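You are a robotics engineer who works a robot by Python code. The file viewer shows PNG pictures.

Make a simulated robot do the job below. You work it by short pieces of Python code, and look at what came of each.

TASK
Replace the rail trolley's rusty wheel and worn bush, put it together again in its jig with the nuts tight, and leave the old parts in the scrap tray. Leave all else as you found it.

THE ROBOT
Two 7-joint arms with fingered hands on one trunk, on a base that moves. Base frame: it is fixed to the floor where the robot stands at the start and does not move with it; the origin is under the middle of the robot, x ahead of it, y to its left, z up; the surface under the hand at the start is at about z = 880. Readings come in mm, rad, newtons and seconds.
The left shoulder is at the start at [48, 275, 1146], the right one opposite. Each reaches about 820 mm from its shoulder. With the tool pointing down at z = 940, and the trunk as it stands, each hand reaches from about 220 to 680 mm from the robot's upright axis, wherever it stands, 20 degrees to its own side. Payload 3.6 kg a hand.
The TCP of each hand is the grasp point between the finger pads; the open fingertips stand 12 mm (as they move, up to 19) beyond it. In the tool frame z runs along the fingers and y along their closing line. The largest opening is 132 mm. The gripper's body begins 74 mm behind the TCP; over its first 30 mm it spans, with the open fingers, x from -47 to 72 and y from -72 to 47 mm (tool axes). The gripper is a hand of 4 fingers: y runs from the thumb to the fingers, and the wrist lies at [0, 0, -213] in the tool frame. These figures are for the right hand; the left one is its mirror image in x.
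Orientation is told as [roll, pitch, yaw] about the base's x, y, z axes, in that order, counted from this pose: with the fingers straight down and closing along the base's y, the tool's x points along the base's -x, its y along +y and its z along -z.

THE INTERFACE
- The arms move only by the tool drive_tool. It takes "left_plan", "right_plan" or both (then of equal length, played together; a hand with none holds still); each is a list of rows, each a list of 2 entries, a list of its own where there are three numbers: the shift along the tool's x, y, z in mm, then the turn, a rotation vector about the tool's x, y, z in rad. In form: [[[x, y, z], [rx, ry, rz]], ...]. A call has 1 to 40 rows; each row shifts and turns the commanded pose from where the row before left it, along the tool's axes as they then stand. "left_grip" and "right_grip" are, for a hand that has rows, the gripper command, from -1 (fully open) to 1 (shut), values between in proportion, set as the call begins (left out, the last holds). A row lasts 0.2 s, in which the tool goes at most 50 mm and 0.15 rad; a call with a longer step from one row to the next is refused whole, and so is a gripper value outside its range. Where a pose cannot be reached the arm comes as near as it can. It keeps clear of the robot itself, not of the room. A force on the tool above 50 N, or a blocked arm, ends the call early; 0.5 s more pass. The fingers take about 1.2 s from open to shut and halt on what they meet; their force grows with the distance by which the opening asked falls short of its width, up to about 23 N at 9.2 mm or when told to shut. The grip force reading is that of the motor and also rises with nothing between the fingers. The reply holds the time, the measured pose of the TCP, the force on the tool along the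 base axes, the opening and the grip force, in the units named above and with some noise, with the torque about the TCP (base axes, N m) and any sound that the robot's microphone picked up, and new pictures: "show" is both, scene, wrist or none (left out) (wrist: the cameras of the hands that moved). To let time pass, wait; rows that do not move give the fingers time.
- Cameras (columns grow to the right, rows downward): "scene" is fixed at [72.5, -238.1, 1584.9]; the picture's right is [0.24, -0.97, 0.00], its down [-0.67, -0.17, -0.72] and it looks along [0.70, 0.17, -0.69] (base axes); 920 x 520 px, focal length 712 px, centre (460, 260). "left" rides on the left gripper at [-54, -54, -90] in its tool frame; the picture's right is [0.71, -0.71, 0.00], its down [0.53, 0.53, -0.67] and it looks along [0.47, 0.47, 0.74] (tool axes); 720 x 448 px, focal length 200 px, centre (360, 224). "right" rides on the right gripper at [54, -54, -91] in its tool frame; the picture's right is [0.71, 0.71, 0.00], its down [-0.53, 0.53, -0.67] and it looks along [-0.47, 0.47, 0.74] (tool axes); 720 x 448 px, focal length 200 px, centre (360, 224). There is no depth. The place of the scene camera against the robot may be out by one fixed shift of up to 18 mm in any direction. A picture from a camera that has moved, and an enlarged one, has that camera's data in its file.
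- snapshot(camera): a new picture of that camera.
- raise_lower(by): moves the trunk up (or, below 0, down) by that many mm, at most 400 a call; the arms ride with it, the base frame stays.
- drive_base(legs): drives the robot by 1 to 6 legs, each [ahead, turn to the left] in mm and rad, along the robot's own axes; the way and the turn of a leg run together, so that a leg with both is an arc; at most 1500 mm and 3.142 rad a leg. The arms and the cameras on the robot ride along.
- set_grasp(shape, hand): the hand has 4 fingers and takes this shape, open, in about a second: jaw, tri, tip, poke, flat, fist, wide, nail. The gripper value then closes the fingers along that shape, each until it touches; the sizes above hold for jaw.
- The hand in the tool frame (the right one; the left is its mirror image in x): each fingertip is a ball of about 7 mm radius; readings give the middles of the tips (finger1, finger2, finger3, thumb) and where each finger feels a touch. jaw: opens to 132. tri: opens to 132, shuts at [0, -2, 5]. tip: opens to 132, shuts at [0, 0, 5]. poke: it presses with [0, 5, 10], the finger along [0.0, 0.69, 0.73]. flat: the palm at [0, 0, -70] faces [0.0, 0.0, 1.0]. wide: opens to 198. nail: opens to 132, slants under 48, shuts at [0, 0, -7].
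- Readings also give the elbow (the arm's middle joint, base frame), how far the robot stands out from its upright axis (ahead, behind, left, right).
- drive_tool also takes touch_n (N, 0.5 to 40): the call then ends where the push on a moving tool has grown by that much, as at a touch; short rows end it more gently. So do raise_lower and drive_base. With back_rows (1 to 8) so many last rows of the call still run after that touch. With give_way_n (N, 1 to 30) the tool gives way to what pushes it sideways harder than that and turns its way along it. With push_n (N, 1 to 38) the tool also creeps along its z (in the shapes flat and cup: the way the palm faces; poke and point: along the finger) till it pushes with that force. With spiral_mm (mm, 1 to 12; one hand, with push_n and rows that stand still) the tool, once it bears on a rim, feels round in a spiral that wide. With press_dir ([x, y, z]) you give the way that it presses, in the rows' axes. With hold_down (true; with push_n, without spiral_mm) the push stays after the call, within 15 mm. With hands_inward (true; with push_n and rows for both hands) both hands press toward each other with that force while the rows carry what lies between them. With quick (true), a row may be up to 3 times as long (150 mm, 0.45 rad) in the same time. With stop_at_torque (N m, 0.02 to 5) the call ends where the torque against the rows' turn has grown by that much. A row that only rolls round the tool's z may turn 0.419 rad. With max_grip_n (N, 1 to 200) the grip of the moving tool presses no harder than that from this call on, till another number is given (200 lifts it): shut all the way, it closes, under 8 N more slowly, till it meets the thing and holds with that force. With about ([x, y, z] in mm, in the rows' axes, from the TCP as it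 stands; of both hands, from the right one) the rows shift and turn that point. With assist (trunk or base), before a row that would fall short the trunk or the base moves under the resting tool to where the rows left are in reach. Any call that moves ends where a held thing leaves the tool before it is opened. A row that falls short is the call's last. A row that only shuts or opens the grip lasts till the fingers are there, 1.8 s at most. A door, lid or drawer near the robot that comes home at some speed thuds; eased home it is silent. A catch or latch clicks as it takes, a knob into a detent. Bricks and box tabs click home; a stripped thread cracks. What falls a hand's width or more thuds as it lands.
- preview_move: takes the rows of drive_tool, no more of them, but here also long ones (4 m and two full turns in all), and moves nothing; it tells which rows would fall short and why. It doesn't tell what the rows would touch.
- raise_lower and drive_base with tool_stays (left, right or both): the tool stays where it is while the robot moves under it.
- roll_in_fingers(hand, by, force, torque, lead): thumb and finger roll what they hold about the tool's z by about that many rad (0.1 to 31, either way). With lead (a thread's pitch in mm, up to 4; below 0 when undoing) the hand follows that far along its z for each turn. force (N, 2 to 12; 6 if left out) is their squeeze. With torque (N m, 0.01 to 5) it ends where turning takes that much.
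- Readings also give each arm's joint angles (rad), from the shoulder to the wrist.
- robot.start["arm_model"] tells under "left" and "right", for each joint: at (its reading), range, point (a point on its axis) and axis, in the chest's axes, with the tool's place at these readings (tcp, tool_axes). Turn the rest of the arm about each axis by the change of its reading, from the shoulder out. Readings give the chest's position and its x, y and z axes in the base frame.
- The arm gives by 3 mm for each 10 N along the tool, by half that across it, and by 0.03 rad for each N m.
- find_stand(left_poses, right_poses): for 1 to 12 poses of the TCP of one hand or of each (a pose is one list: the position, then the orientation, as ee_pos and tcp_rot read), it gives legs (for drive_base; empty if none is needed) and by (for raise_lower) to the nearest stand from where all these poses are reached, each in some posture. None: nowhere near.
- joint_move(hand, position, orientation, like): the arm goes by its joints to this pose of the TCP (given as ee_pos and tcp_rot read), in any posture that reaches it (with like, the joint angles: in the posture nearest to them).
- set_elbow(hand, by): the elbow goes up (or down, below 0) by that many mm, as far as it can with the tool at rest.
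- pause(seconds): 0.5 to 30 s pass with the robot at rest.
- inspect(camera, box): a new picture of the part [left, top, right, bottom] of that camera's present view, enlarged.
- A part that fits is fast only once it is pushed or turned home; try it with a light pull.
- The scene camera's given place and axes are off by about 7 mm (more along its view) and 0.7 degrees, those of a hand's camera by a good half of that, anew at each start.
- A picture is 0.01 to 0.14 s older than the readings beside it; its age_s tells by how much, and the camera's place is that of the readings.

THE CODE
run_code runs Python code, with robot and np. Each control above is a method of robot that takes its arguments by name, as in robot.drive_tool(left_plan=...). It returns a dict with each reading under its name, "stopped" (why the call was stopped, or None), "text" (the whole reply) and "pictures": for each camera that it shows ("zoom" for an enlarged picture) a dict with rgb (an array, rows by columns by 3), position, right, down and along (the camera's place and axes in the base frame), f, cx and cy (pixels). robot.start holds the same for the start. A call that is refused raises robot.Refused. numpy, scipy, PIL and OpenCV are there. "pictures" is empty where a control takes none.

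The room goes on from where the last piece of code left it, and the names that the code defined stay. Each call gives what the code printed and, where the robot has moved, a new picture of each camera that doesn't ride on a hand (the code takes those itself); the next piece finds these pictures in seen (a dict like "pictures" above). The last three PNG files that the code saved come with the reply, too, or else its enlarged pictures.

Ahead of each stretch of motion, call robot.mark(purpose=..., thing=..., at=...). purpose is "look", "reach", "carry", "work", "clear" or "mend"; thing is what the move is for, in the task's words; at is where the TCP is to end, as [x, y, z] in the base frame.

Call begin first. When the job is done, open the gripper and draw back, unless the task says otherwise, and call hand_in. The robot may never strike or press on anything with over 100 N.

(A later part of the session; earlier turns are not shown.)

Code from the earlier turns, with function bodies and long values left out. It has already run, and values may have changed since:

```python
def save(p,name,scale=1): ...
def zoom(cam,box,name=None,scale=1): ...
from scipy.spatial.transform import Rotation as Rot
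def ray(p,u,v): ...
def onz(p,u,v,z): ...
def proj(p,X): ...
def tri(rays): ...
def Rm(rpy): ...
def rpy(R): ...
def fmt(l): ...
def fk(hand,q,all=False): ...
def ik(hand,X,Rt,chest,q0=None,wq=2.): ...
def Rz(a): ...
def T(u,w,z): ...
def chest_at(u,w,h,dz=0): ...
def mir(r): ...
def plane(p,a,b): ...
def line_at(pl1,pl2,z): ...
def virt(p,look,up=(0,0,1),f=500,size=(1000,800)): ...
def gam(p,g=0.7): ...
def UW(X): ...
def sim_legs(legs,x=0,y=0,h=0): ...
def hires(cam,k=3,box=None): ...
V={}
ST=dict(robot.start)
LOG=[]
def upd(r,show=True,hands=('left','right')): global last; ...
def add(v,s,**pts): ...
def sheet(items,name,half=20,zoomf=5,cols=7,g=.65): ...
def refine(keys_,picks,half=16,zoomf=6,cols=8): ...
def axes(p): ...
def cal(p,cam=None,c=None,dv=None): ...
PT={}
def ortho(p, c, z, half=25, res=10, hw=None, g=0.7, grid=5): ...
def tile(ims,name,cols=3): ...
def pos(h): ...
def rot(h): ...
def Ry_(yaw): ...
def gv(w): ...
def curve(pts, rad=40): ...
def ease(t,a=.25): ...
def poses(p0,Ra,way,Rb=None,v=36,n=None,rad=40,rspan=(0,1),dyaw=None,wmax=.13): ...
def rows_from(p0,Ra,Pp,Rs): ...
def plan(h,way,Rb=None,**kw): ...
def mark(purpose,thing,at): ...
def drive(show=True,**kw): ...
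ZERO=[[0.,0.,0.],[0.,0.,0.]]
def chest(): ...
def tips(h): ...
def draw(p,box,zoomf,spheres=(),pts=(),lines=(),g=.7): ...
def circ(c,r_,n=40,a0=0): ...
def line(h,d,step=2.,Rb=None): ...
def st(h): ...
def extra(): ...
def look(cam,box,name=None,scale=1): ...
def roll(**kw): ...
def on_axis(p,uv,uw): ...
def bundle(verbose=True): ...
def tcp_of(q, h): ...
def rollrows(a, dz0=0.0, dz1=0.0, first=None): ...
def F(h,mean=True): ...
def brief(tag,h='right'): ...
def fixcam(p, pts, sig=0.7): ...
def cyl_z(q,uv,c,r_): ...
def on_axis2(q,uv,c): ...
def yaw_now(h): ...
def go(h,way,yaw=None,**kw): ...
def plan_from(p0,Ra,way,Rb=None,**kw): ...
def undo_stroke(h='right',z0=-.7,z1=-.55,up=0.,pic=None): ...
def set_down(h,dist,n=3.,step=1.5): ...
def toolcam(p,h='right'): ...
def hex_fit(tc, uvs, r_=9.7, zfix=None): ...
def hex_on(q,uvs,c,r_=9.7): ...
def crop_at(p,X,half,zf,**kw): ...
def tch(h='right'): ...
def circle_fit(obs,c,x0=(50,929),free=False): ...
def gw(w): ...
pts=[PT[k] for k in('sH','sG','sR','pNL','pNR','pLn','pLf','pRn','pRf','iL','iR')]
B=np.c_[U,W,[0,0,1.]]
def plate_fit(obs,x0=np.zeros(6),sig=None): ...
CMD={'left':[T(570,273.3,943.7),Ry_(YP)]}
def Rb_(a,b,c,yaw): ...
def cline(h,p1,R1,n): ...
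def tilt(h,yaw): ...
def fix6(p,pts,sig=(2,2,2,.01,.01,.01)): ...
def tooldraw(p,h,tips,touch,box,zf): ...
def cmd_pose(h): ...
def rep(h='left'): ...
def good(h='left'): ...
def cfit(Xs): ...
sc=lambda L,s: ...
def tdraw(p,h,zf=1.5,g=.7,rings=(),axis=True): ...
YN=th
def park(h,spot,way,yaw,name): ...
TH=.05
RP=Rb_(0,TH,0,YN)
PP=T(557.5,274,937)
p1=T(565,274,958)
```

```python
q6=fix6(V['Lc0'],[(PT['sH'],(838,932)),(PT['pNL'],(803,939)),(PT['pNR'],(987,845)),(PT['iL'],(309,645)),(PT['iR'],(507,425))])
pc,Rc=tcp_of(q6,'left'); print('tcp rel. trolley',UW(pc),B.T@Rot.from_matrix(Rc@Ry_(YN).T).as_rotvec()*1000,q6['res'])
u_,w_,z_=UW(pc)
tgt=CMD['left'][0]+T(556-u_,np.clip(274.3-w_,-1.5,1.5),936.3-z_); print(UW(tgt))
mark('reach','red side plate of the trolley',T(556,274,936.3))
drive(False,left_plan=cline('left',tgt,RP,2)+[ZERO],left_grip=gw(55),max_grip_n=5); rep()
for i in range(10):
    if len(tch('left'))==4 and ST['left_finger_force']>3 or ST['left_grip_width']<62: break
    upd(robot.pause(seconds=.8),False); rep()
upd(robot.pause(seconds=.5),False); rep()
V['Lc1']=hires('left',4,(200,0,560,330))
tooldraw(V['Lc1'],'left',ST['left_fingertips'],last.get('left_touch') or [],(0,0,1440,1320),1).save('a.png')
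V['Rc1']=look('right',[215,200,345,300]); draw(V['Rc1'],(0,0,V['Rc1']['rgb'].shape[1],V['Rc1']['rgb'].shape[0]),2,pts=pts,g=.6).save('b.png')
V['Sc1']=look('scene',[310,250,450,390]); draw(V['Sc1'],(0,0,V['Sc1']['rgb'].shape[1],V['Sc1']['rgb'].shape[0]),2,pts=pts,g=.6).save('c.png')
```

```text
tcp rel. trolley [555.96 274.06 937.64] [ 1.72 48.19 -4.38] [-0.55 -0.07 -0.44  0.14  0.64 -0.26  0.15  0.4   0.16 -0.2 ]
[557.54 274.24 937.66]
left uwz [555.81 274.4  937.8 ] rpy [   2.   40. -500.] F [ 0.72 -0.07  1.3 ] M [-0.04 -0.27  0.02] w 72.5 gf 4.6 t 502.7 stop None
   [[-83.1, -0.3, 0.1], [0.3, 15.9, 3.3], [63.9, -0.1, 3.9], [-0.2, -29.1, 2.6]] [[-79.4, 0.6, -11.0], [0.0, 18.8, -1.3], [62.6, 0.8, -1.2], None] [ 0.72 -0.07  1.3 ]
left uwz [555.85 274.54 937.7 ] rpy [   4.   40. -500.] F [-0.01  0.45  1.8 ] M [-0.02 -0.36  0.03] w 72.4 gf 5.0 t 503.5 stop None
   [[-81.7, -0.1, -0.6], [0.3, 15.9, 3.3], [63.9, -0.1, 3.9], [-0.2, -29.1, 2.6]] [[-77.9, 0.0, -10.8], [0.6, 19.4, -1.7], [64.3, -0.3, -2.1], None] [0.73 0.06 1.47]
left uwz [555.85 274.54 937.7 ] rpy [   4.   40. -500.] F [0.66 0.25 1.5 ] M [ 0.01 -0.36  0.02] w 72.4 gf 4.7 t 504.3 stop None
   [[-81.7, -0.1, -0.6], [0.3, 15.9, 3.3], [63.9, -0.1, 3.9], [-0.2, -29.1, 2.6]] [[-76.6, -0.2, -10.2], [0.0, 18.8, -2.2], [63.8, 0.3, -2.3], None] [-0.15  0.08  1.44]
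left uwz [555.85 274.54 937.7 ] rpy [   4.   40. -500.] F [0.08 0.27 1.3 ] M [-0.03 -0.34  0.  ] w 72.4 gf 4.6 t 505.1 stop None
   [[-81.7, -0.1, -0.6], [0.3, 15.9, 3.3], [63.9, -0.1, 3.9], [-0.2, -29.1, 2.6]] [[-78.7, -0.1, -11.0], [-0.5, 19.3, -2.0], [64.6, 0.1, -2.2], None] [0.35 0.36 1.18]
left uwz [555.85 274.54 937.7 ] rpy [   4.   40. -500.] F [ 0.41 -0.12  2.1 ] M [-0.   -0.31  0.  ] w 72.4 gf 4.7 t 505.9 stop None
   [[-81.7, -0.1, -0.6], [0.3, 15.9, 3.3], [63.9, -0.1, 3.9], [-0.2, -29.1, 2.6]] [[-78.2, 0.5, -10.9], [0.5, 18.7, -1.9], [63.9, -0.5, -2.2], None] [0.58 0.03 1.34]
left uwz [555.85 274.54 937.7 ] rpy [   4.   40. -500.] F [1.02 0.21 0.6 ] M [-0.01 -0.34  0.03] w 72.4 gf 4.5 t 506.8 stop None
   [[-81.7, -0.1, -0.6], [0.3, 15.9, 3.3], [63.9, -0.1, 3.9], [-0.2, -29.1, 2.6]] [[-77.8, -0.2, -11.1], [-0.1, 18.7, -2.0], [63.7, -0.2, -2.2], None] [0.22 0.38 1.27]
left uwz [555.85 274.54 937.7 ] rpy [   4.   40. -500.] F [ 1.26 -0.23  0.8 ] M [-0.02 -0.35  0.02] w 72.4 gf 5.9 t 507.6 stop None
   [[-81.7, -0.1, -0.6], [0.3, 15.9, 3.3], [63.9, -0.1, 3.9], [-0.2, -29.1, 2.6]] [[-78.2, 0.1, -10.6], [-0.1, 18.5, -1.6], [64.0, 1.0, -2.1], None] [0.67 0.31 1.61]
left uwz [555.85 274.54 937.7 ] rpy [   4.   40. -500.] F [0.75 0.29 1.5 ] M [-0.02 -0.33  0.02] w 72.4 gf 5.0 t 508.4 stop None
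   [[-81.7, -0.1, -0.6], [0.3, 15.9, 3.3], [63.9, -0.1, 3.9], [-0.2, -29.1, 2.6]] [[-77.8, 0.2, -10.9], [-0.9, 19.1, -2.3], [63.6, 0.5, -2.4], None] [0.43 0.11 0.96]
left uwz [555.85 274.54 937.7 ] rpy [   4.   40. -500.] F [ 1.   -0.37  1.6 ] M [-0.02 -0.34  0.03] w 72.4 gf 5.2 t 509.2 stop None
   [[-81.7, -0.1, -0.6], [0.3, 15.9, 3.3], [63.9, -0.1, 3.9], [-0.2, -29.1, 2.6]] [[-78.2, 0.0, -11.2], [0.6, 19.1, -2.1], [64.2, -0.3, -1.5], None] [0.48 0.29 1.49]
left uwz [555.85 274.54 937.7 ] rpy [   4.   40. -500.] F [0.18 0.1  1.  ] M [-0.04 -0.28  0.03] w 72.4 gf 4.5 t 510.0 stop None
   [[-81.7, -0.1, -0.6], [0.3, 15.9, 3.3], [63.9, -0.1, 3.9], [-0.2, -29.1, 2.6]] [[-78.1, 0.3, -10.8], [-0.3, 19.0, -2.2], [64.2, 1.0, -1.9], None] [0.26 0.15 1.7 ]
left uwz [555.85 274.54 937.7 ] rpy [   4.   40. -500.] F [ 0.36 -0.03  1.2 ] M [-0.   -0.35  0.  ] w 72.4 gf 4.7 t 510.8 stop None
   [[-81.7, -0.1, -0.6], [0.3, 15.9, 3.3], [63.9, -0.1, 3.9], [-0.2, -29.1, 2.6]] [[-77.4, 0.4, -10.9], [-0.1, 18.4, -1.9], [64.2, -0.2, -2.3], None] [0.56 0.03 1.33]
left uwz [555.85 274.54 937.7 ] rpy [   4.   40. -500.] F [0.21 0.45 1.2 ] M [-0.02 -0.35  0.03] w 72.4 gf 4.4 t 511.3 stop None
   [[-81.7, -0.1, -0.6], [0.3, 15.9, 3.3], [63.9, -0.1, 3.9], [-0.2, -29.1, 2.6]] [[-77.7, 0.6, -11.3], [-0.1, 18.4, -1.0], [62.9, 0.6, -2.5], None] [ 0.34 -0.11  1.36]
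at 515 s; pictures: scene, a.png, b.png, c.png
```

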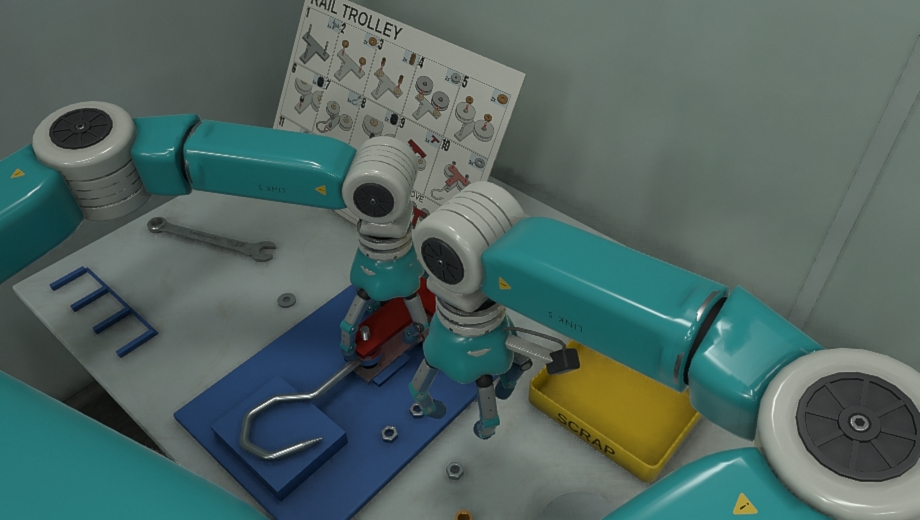

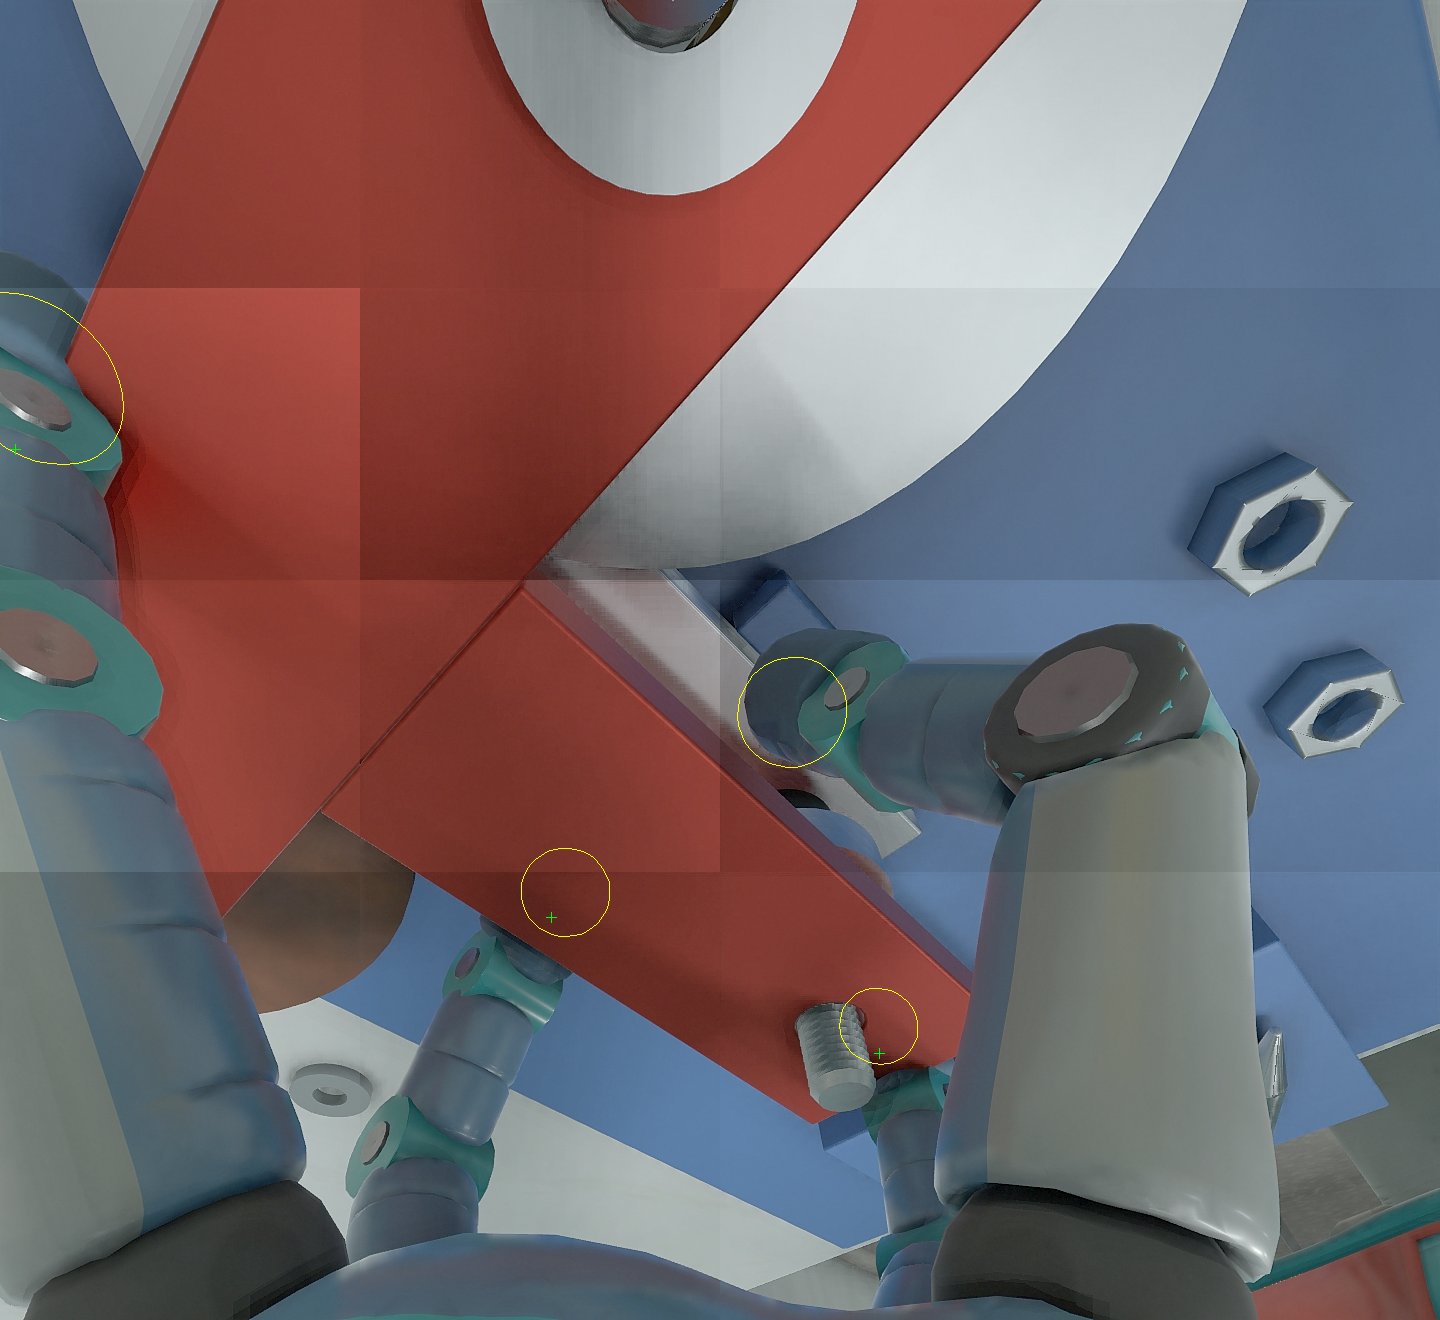

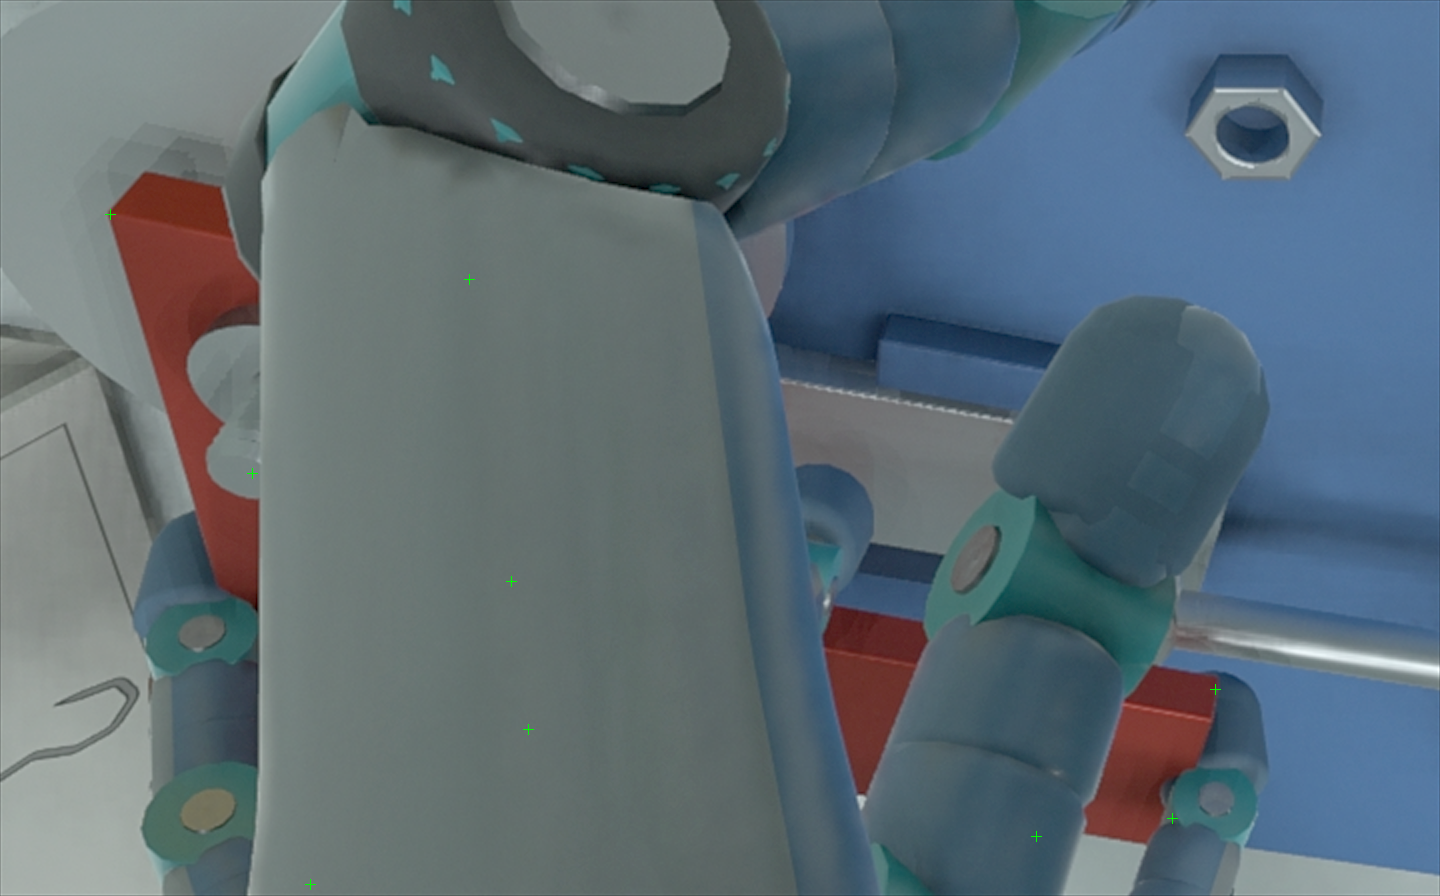

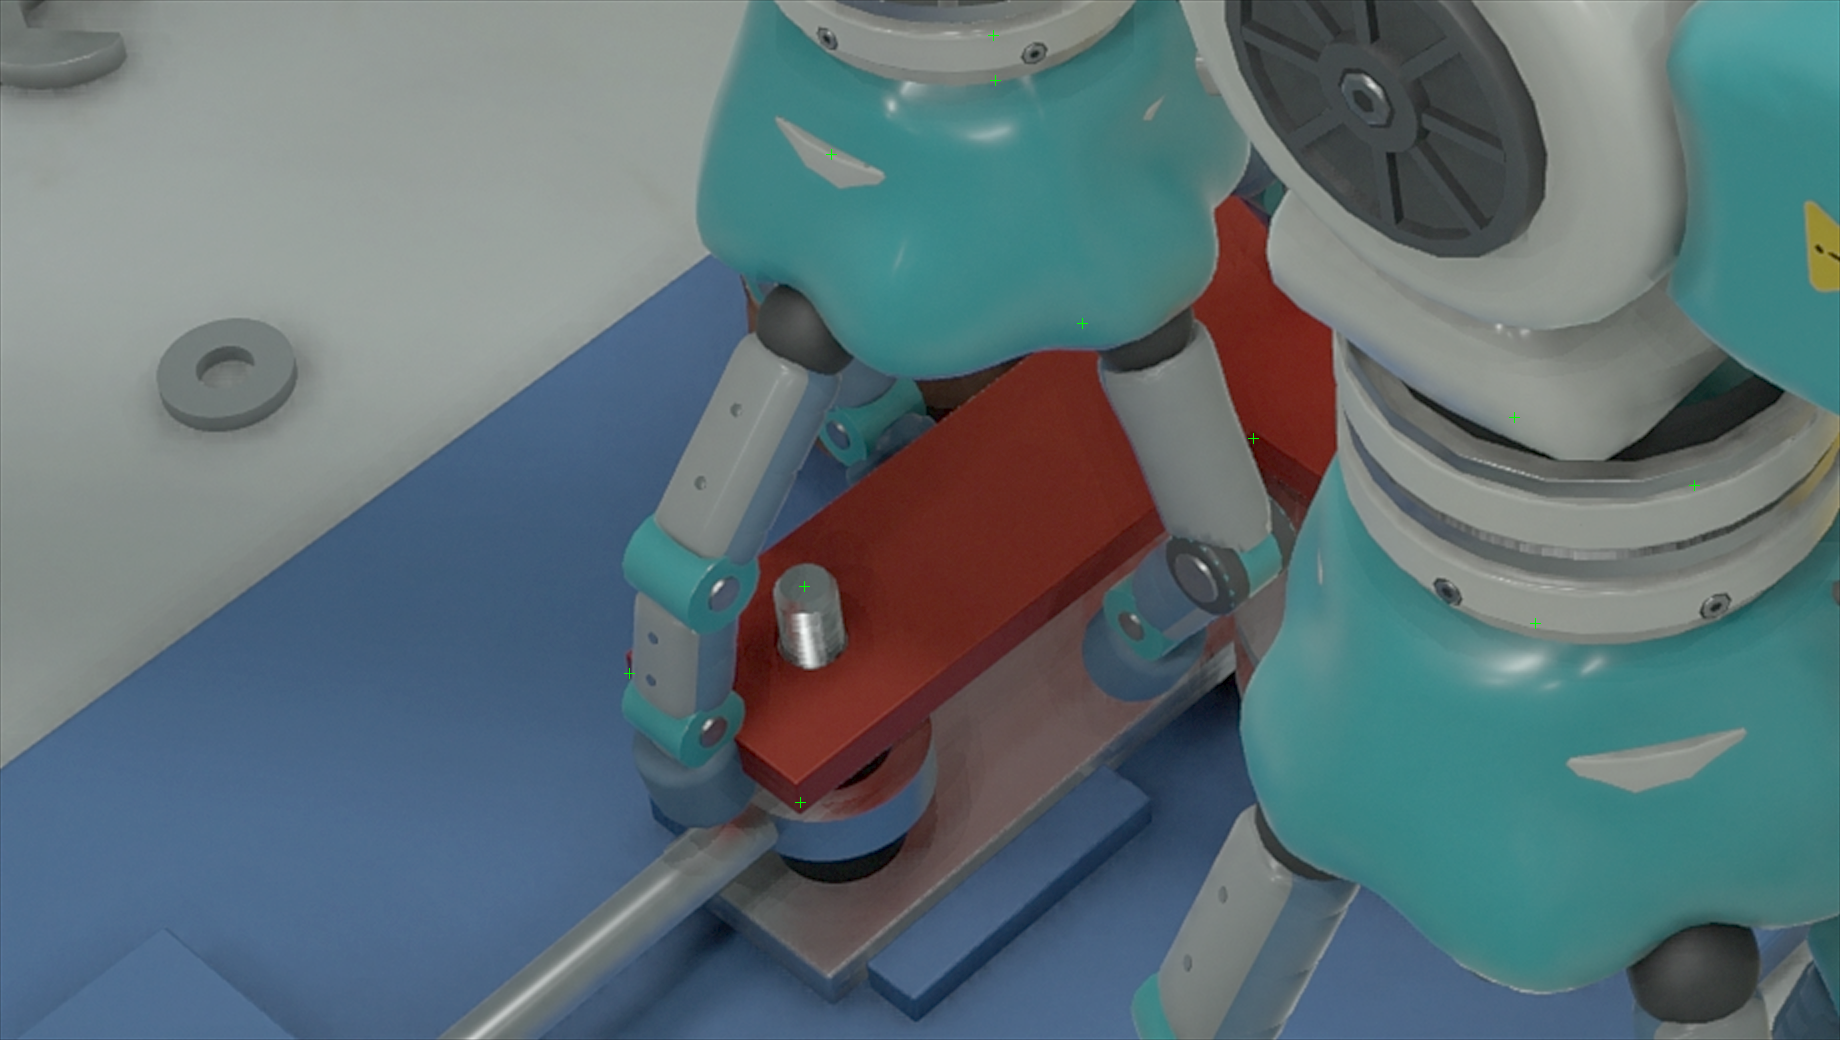

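```python
drive(False,left_plan=[ZERO]*4,left_grip=gw(50),max_grip_n=7.5); rep()
def pics(tag,box=(200,0,560,330)):
    V['L'+tag]=hires('left',4,box)
    tooldraw(V['L'+tag],'left',ST['left_fingertips'],last.get('left_touch') or [],(0,0,(box[2]-box[0])*4,(box[3]-box[1])*4),1).save('a.png')
    V['R'+tag]=look('right',[215,200,345,300]); draw(V['R'+tag],(0,0,V['R'+tag]['rgb'].shape[1],V['R'+tag]['rgb'].shape[0]),2,pts=pts,g=.6).save('b.png')
    V['S'+tag]=look('scene',[310,250,450,390]); draw(V['S'+tag],(0,0,V['S'+tag]['rgb'].shape[1],V['S'+tag]['rgb'].shape[0]),2,pts=pts,g=.6).save('c.png')
pics('c2')
```

```text
left uwz [555.94 274.59 937.8 ] rpy [   4.   40. -500.] F [0.51 0.73 1.9 ] M [-0.04 -0.35  0.01] w 69.0 gf 7.9 t 523.0 stop None
   [[-81.7, -0.1, -0.6], [0.5, 13.9, 2.7], [63.9, -0.1, 3.9], [-0.8, -25.7, 3.0]] [[-78.4, -0.1, -10.7], [0.2, 19.1, -2.2], [63.6, 0.2, -1.7], None] [0.55 0.4  1.74]
at 527 s; pictures: scene, a.png, b.png, c.png
```

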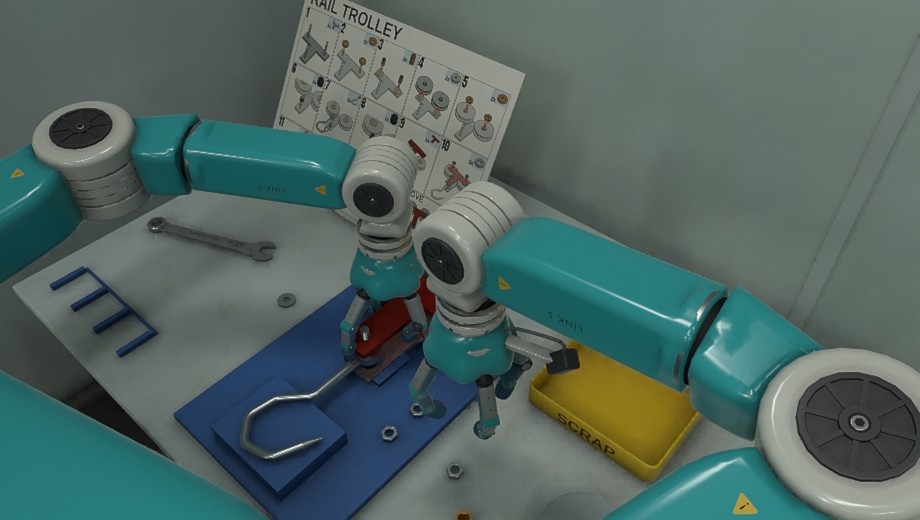

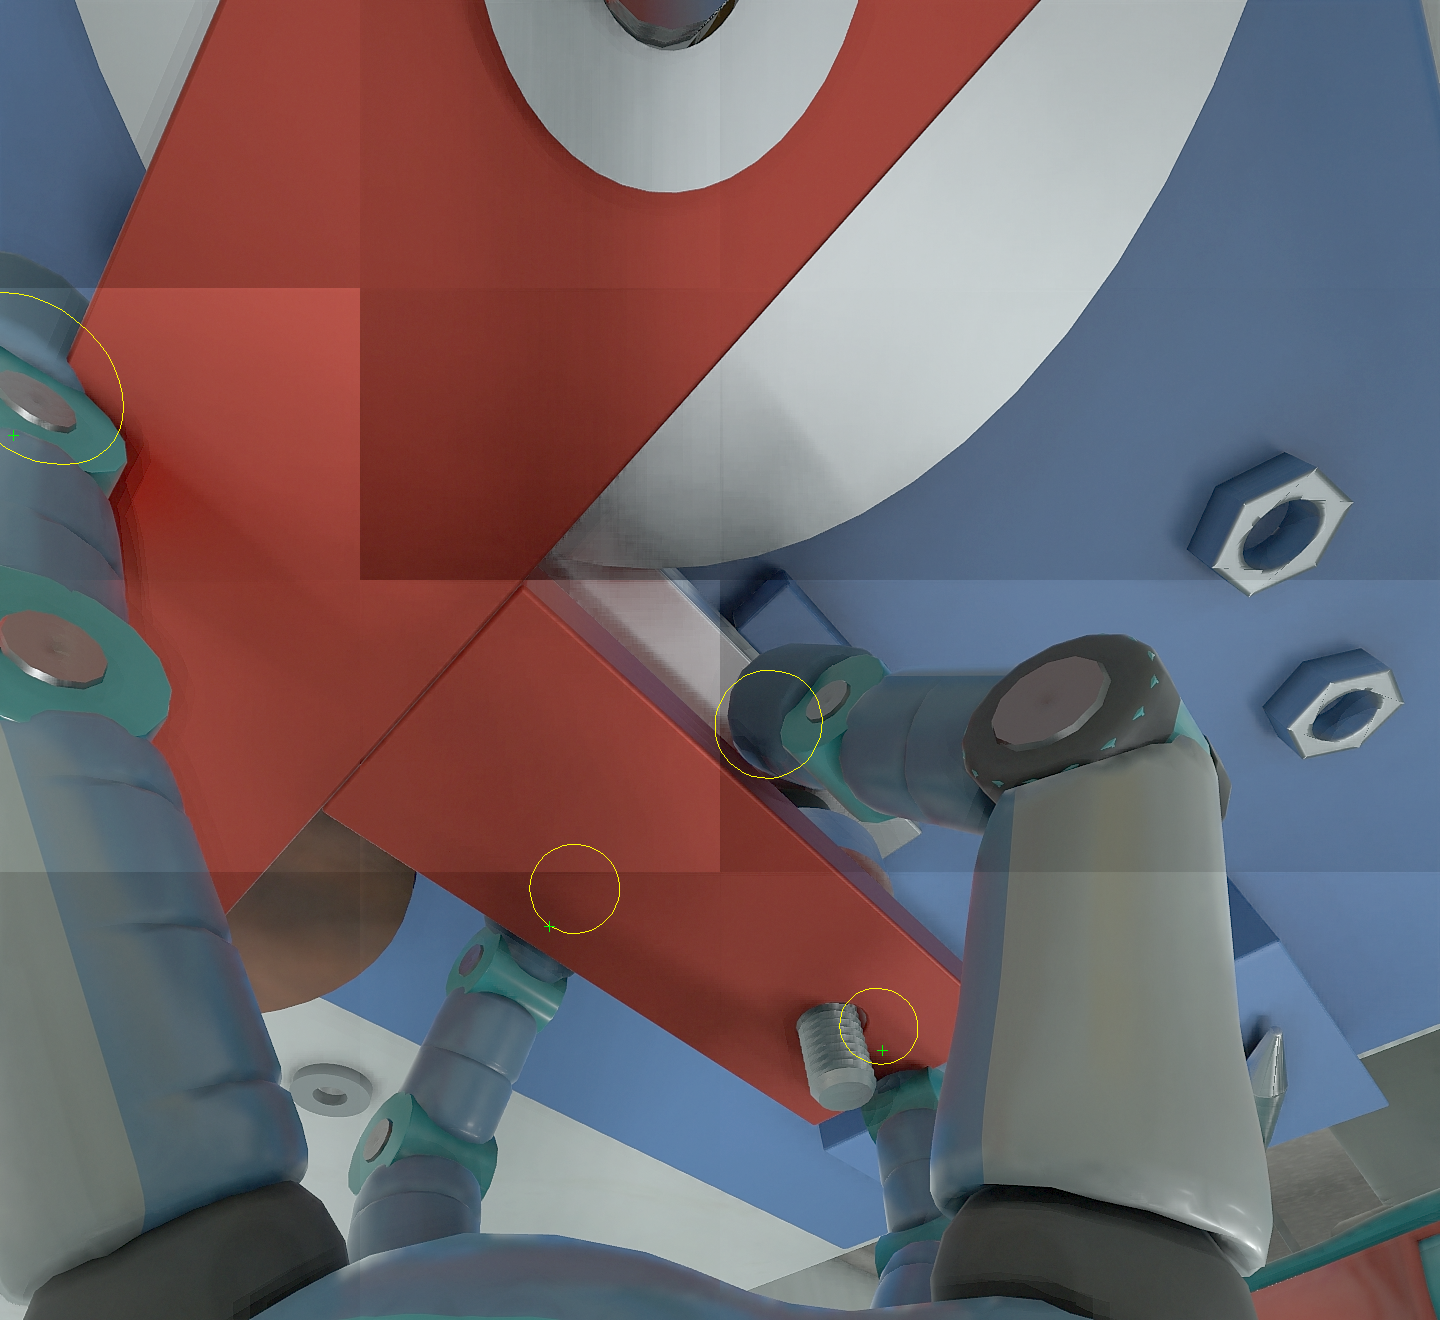

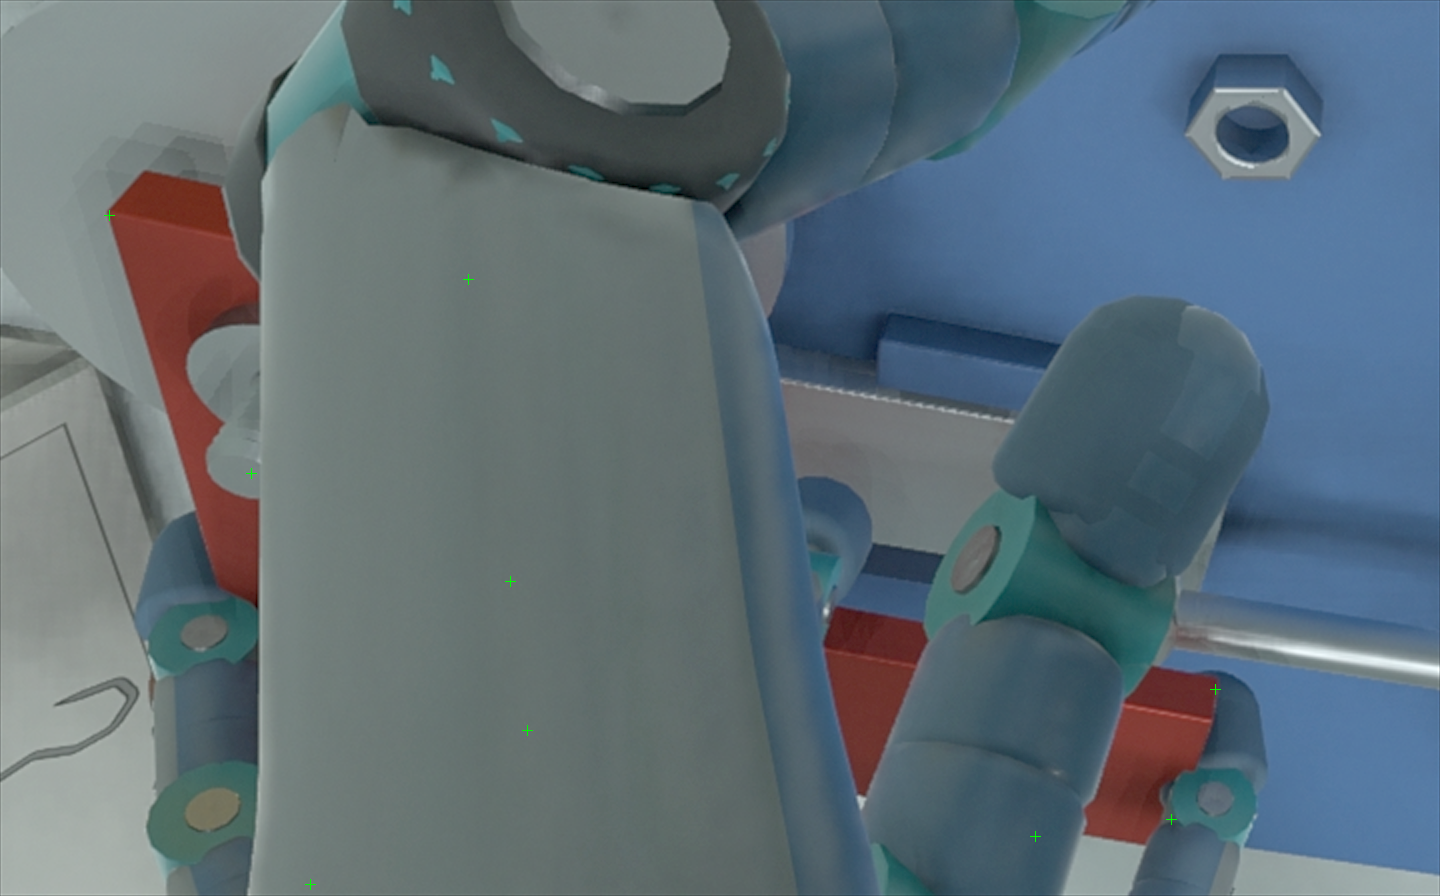

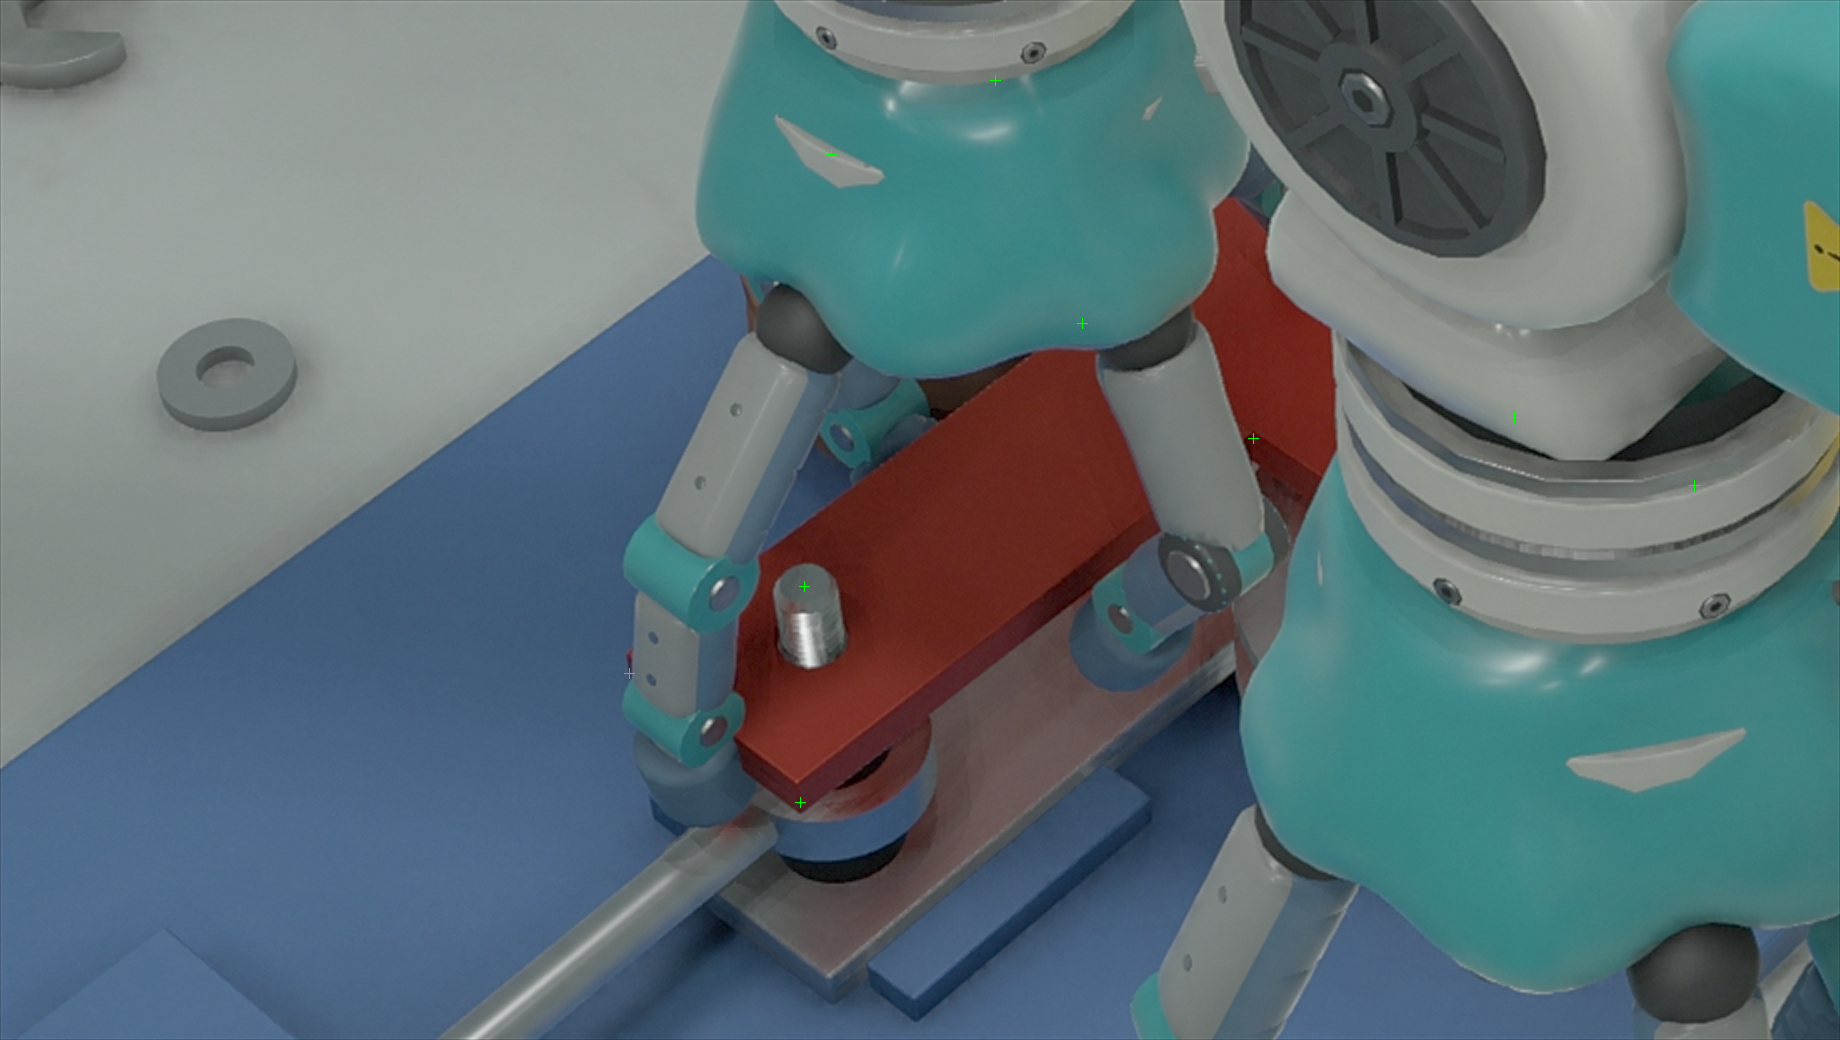

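```python
tgt=CMD['left'][0]+T(10,3,2.1)
mark('mend','red side plate of the trolley',T(566,277,938.4))
RP=Ry_(YN)
drive(False,left_plan=[ZERO]+cline('left',tgt,RP,3),left_grip=gw(86)); rep()
tp=np.array(ST['left_fingertips'])
if abs(tp[3,1])<40 and np.linalg.norm(F('left',False))<8:
    drive(False,left_plan=[ZERO]*4,left_grip=gw(50),max_grip_n=7.5); rep()
    upd(robot.pause(seconds=.6),False); rep()
pics('c3')
```

```text
left uwz [564.92 277.53 937.8 ] rpy [  -2.    5. -499.] F [-5.76 -0.51  1.  ] M [ 0.01 -0.29  0.1 ] w 101.2 gf 0.1 t 528.8 stop None
   [[-71.0, 0.4, 1.7], [0.5, 50.2, 6.2], [67.3, 0.5, 1.2], [0.3, -50.3, 5.6]] [[-71.5, 0.1, -2.9], None, [70.2, -0.3, -21.2], None] [-5.76 -0.51  1.  ]
at 533 s; pictures: scene, a.png, b.png, c.png
```

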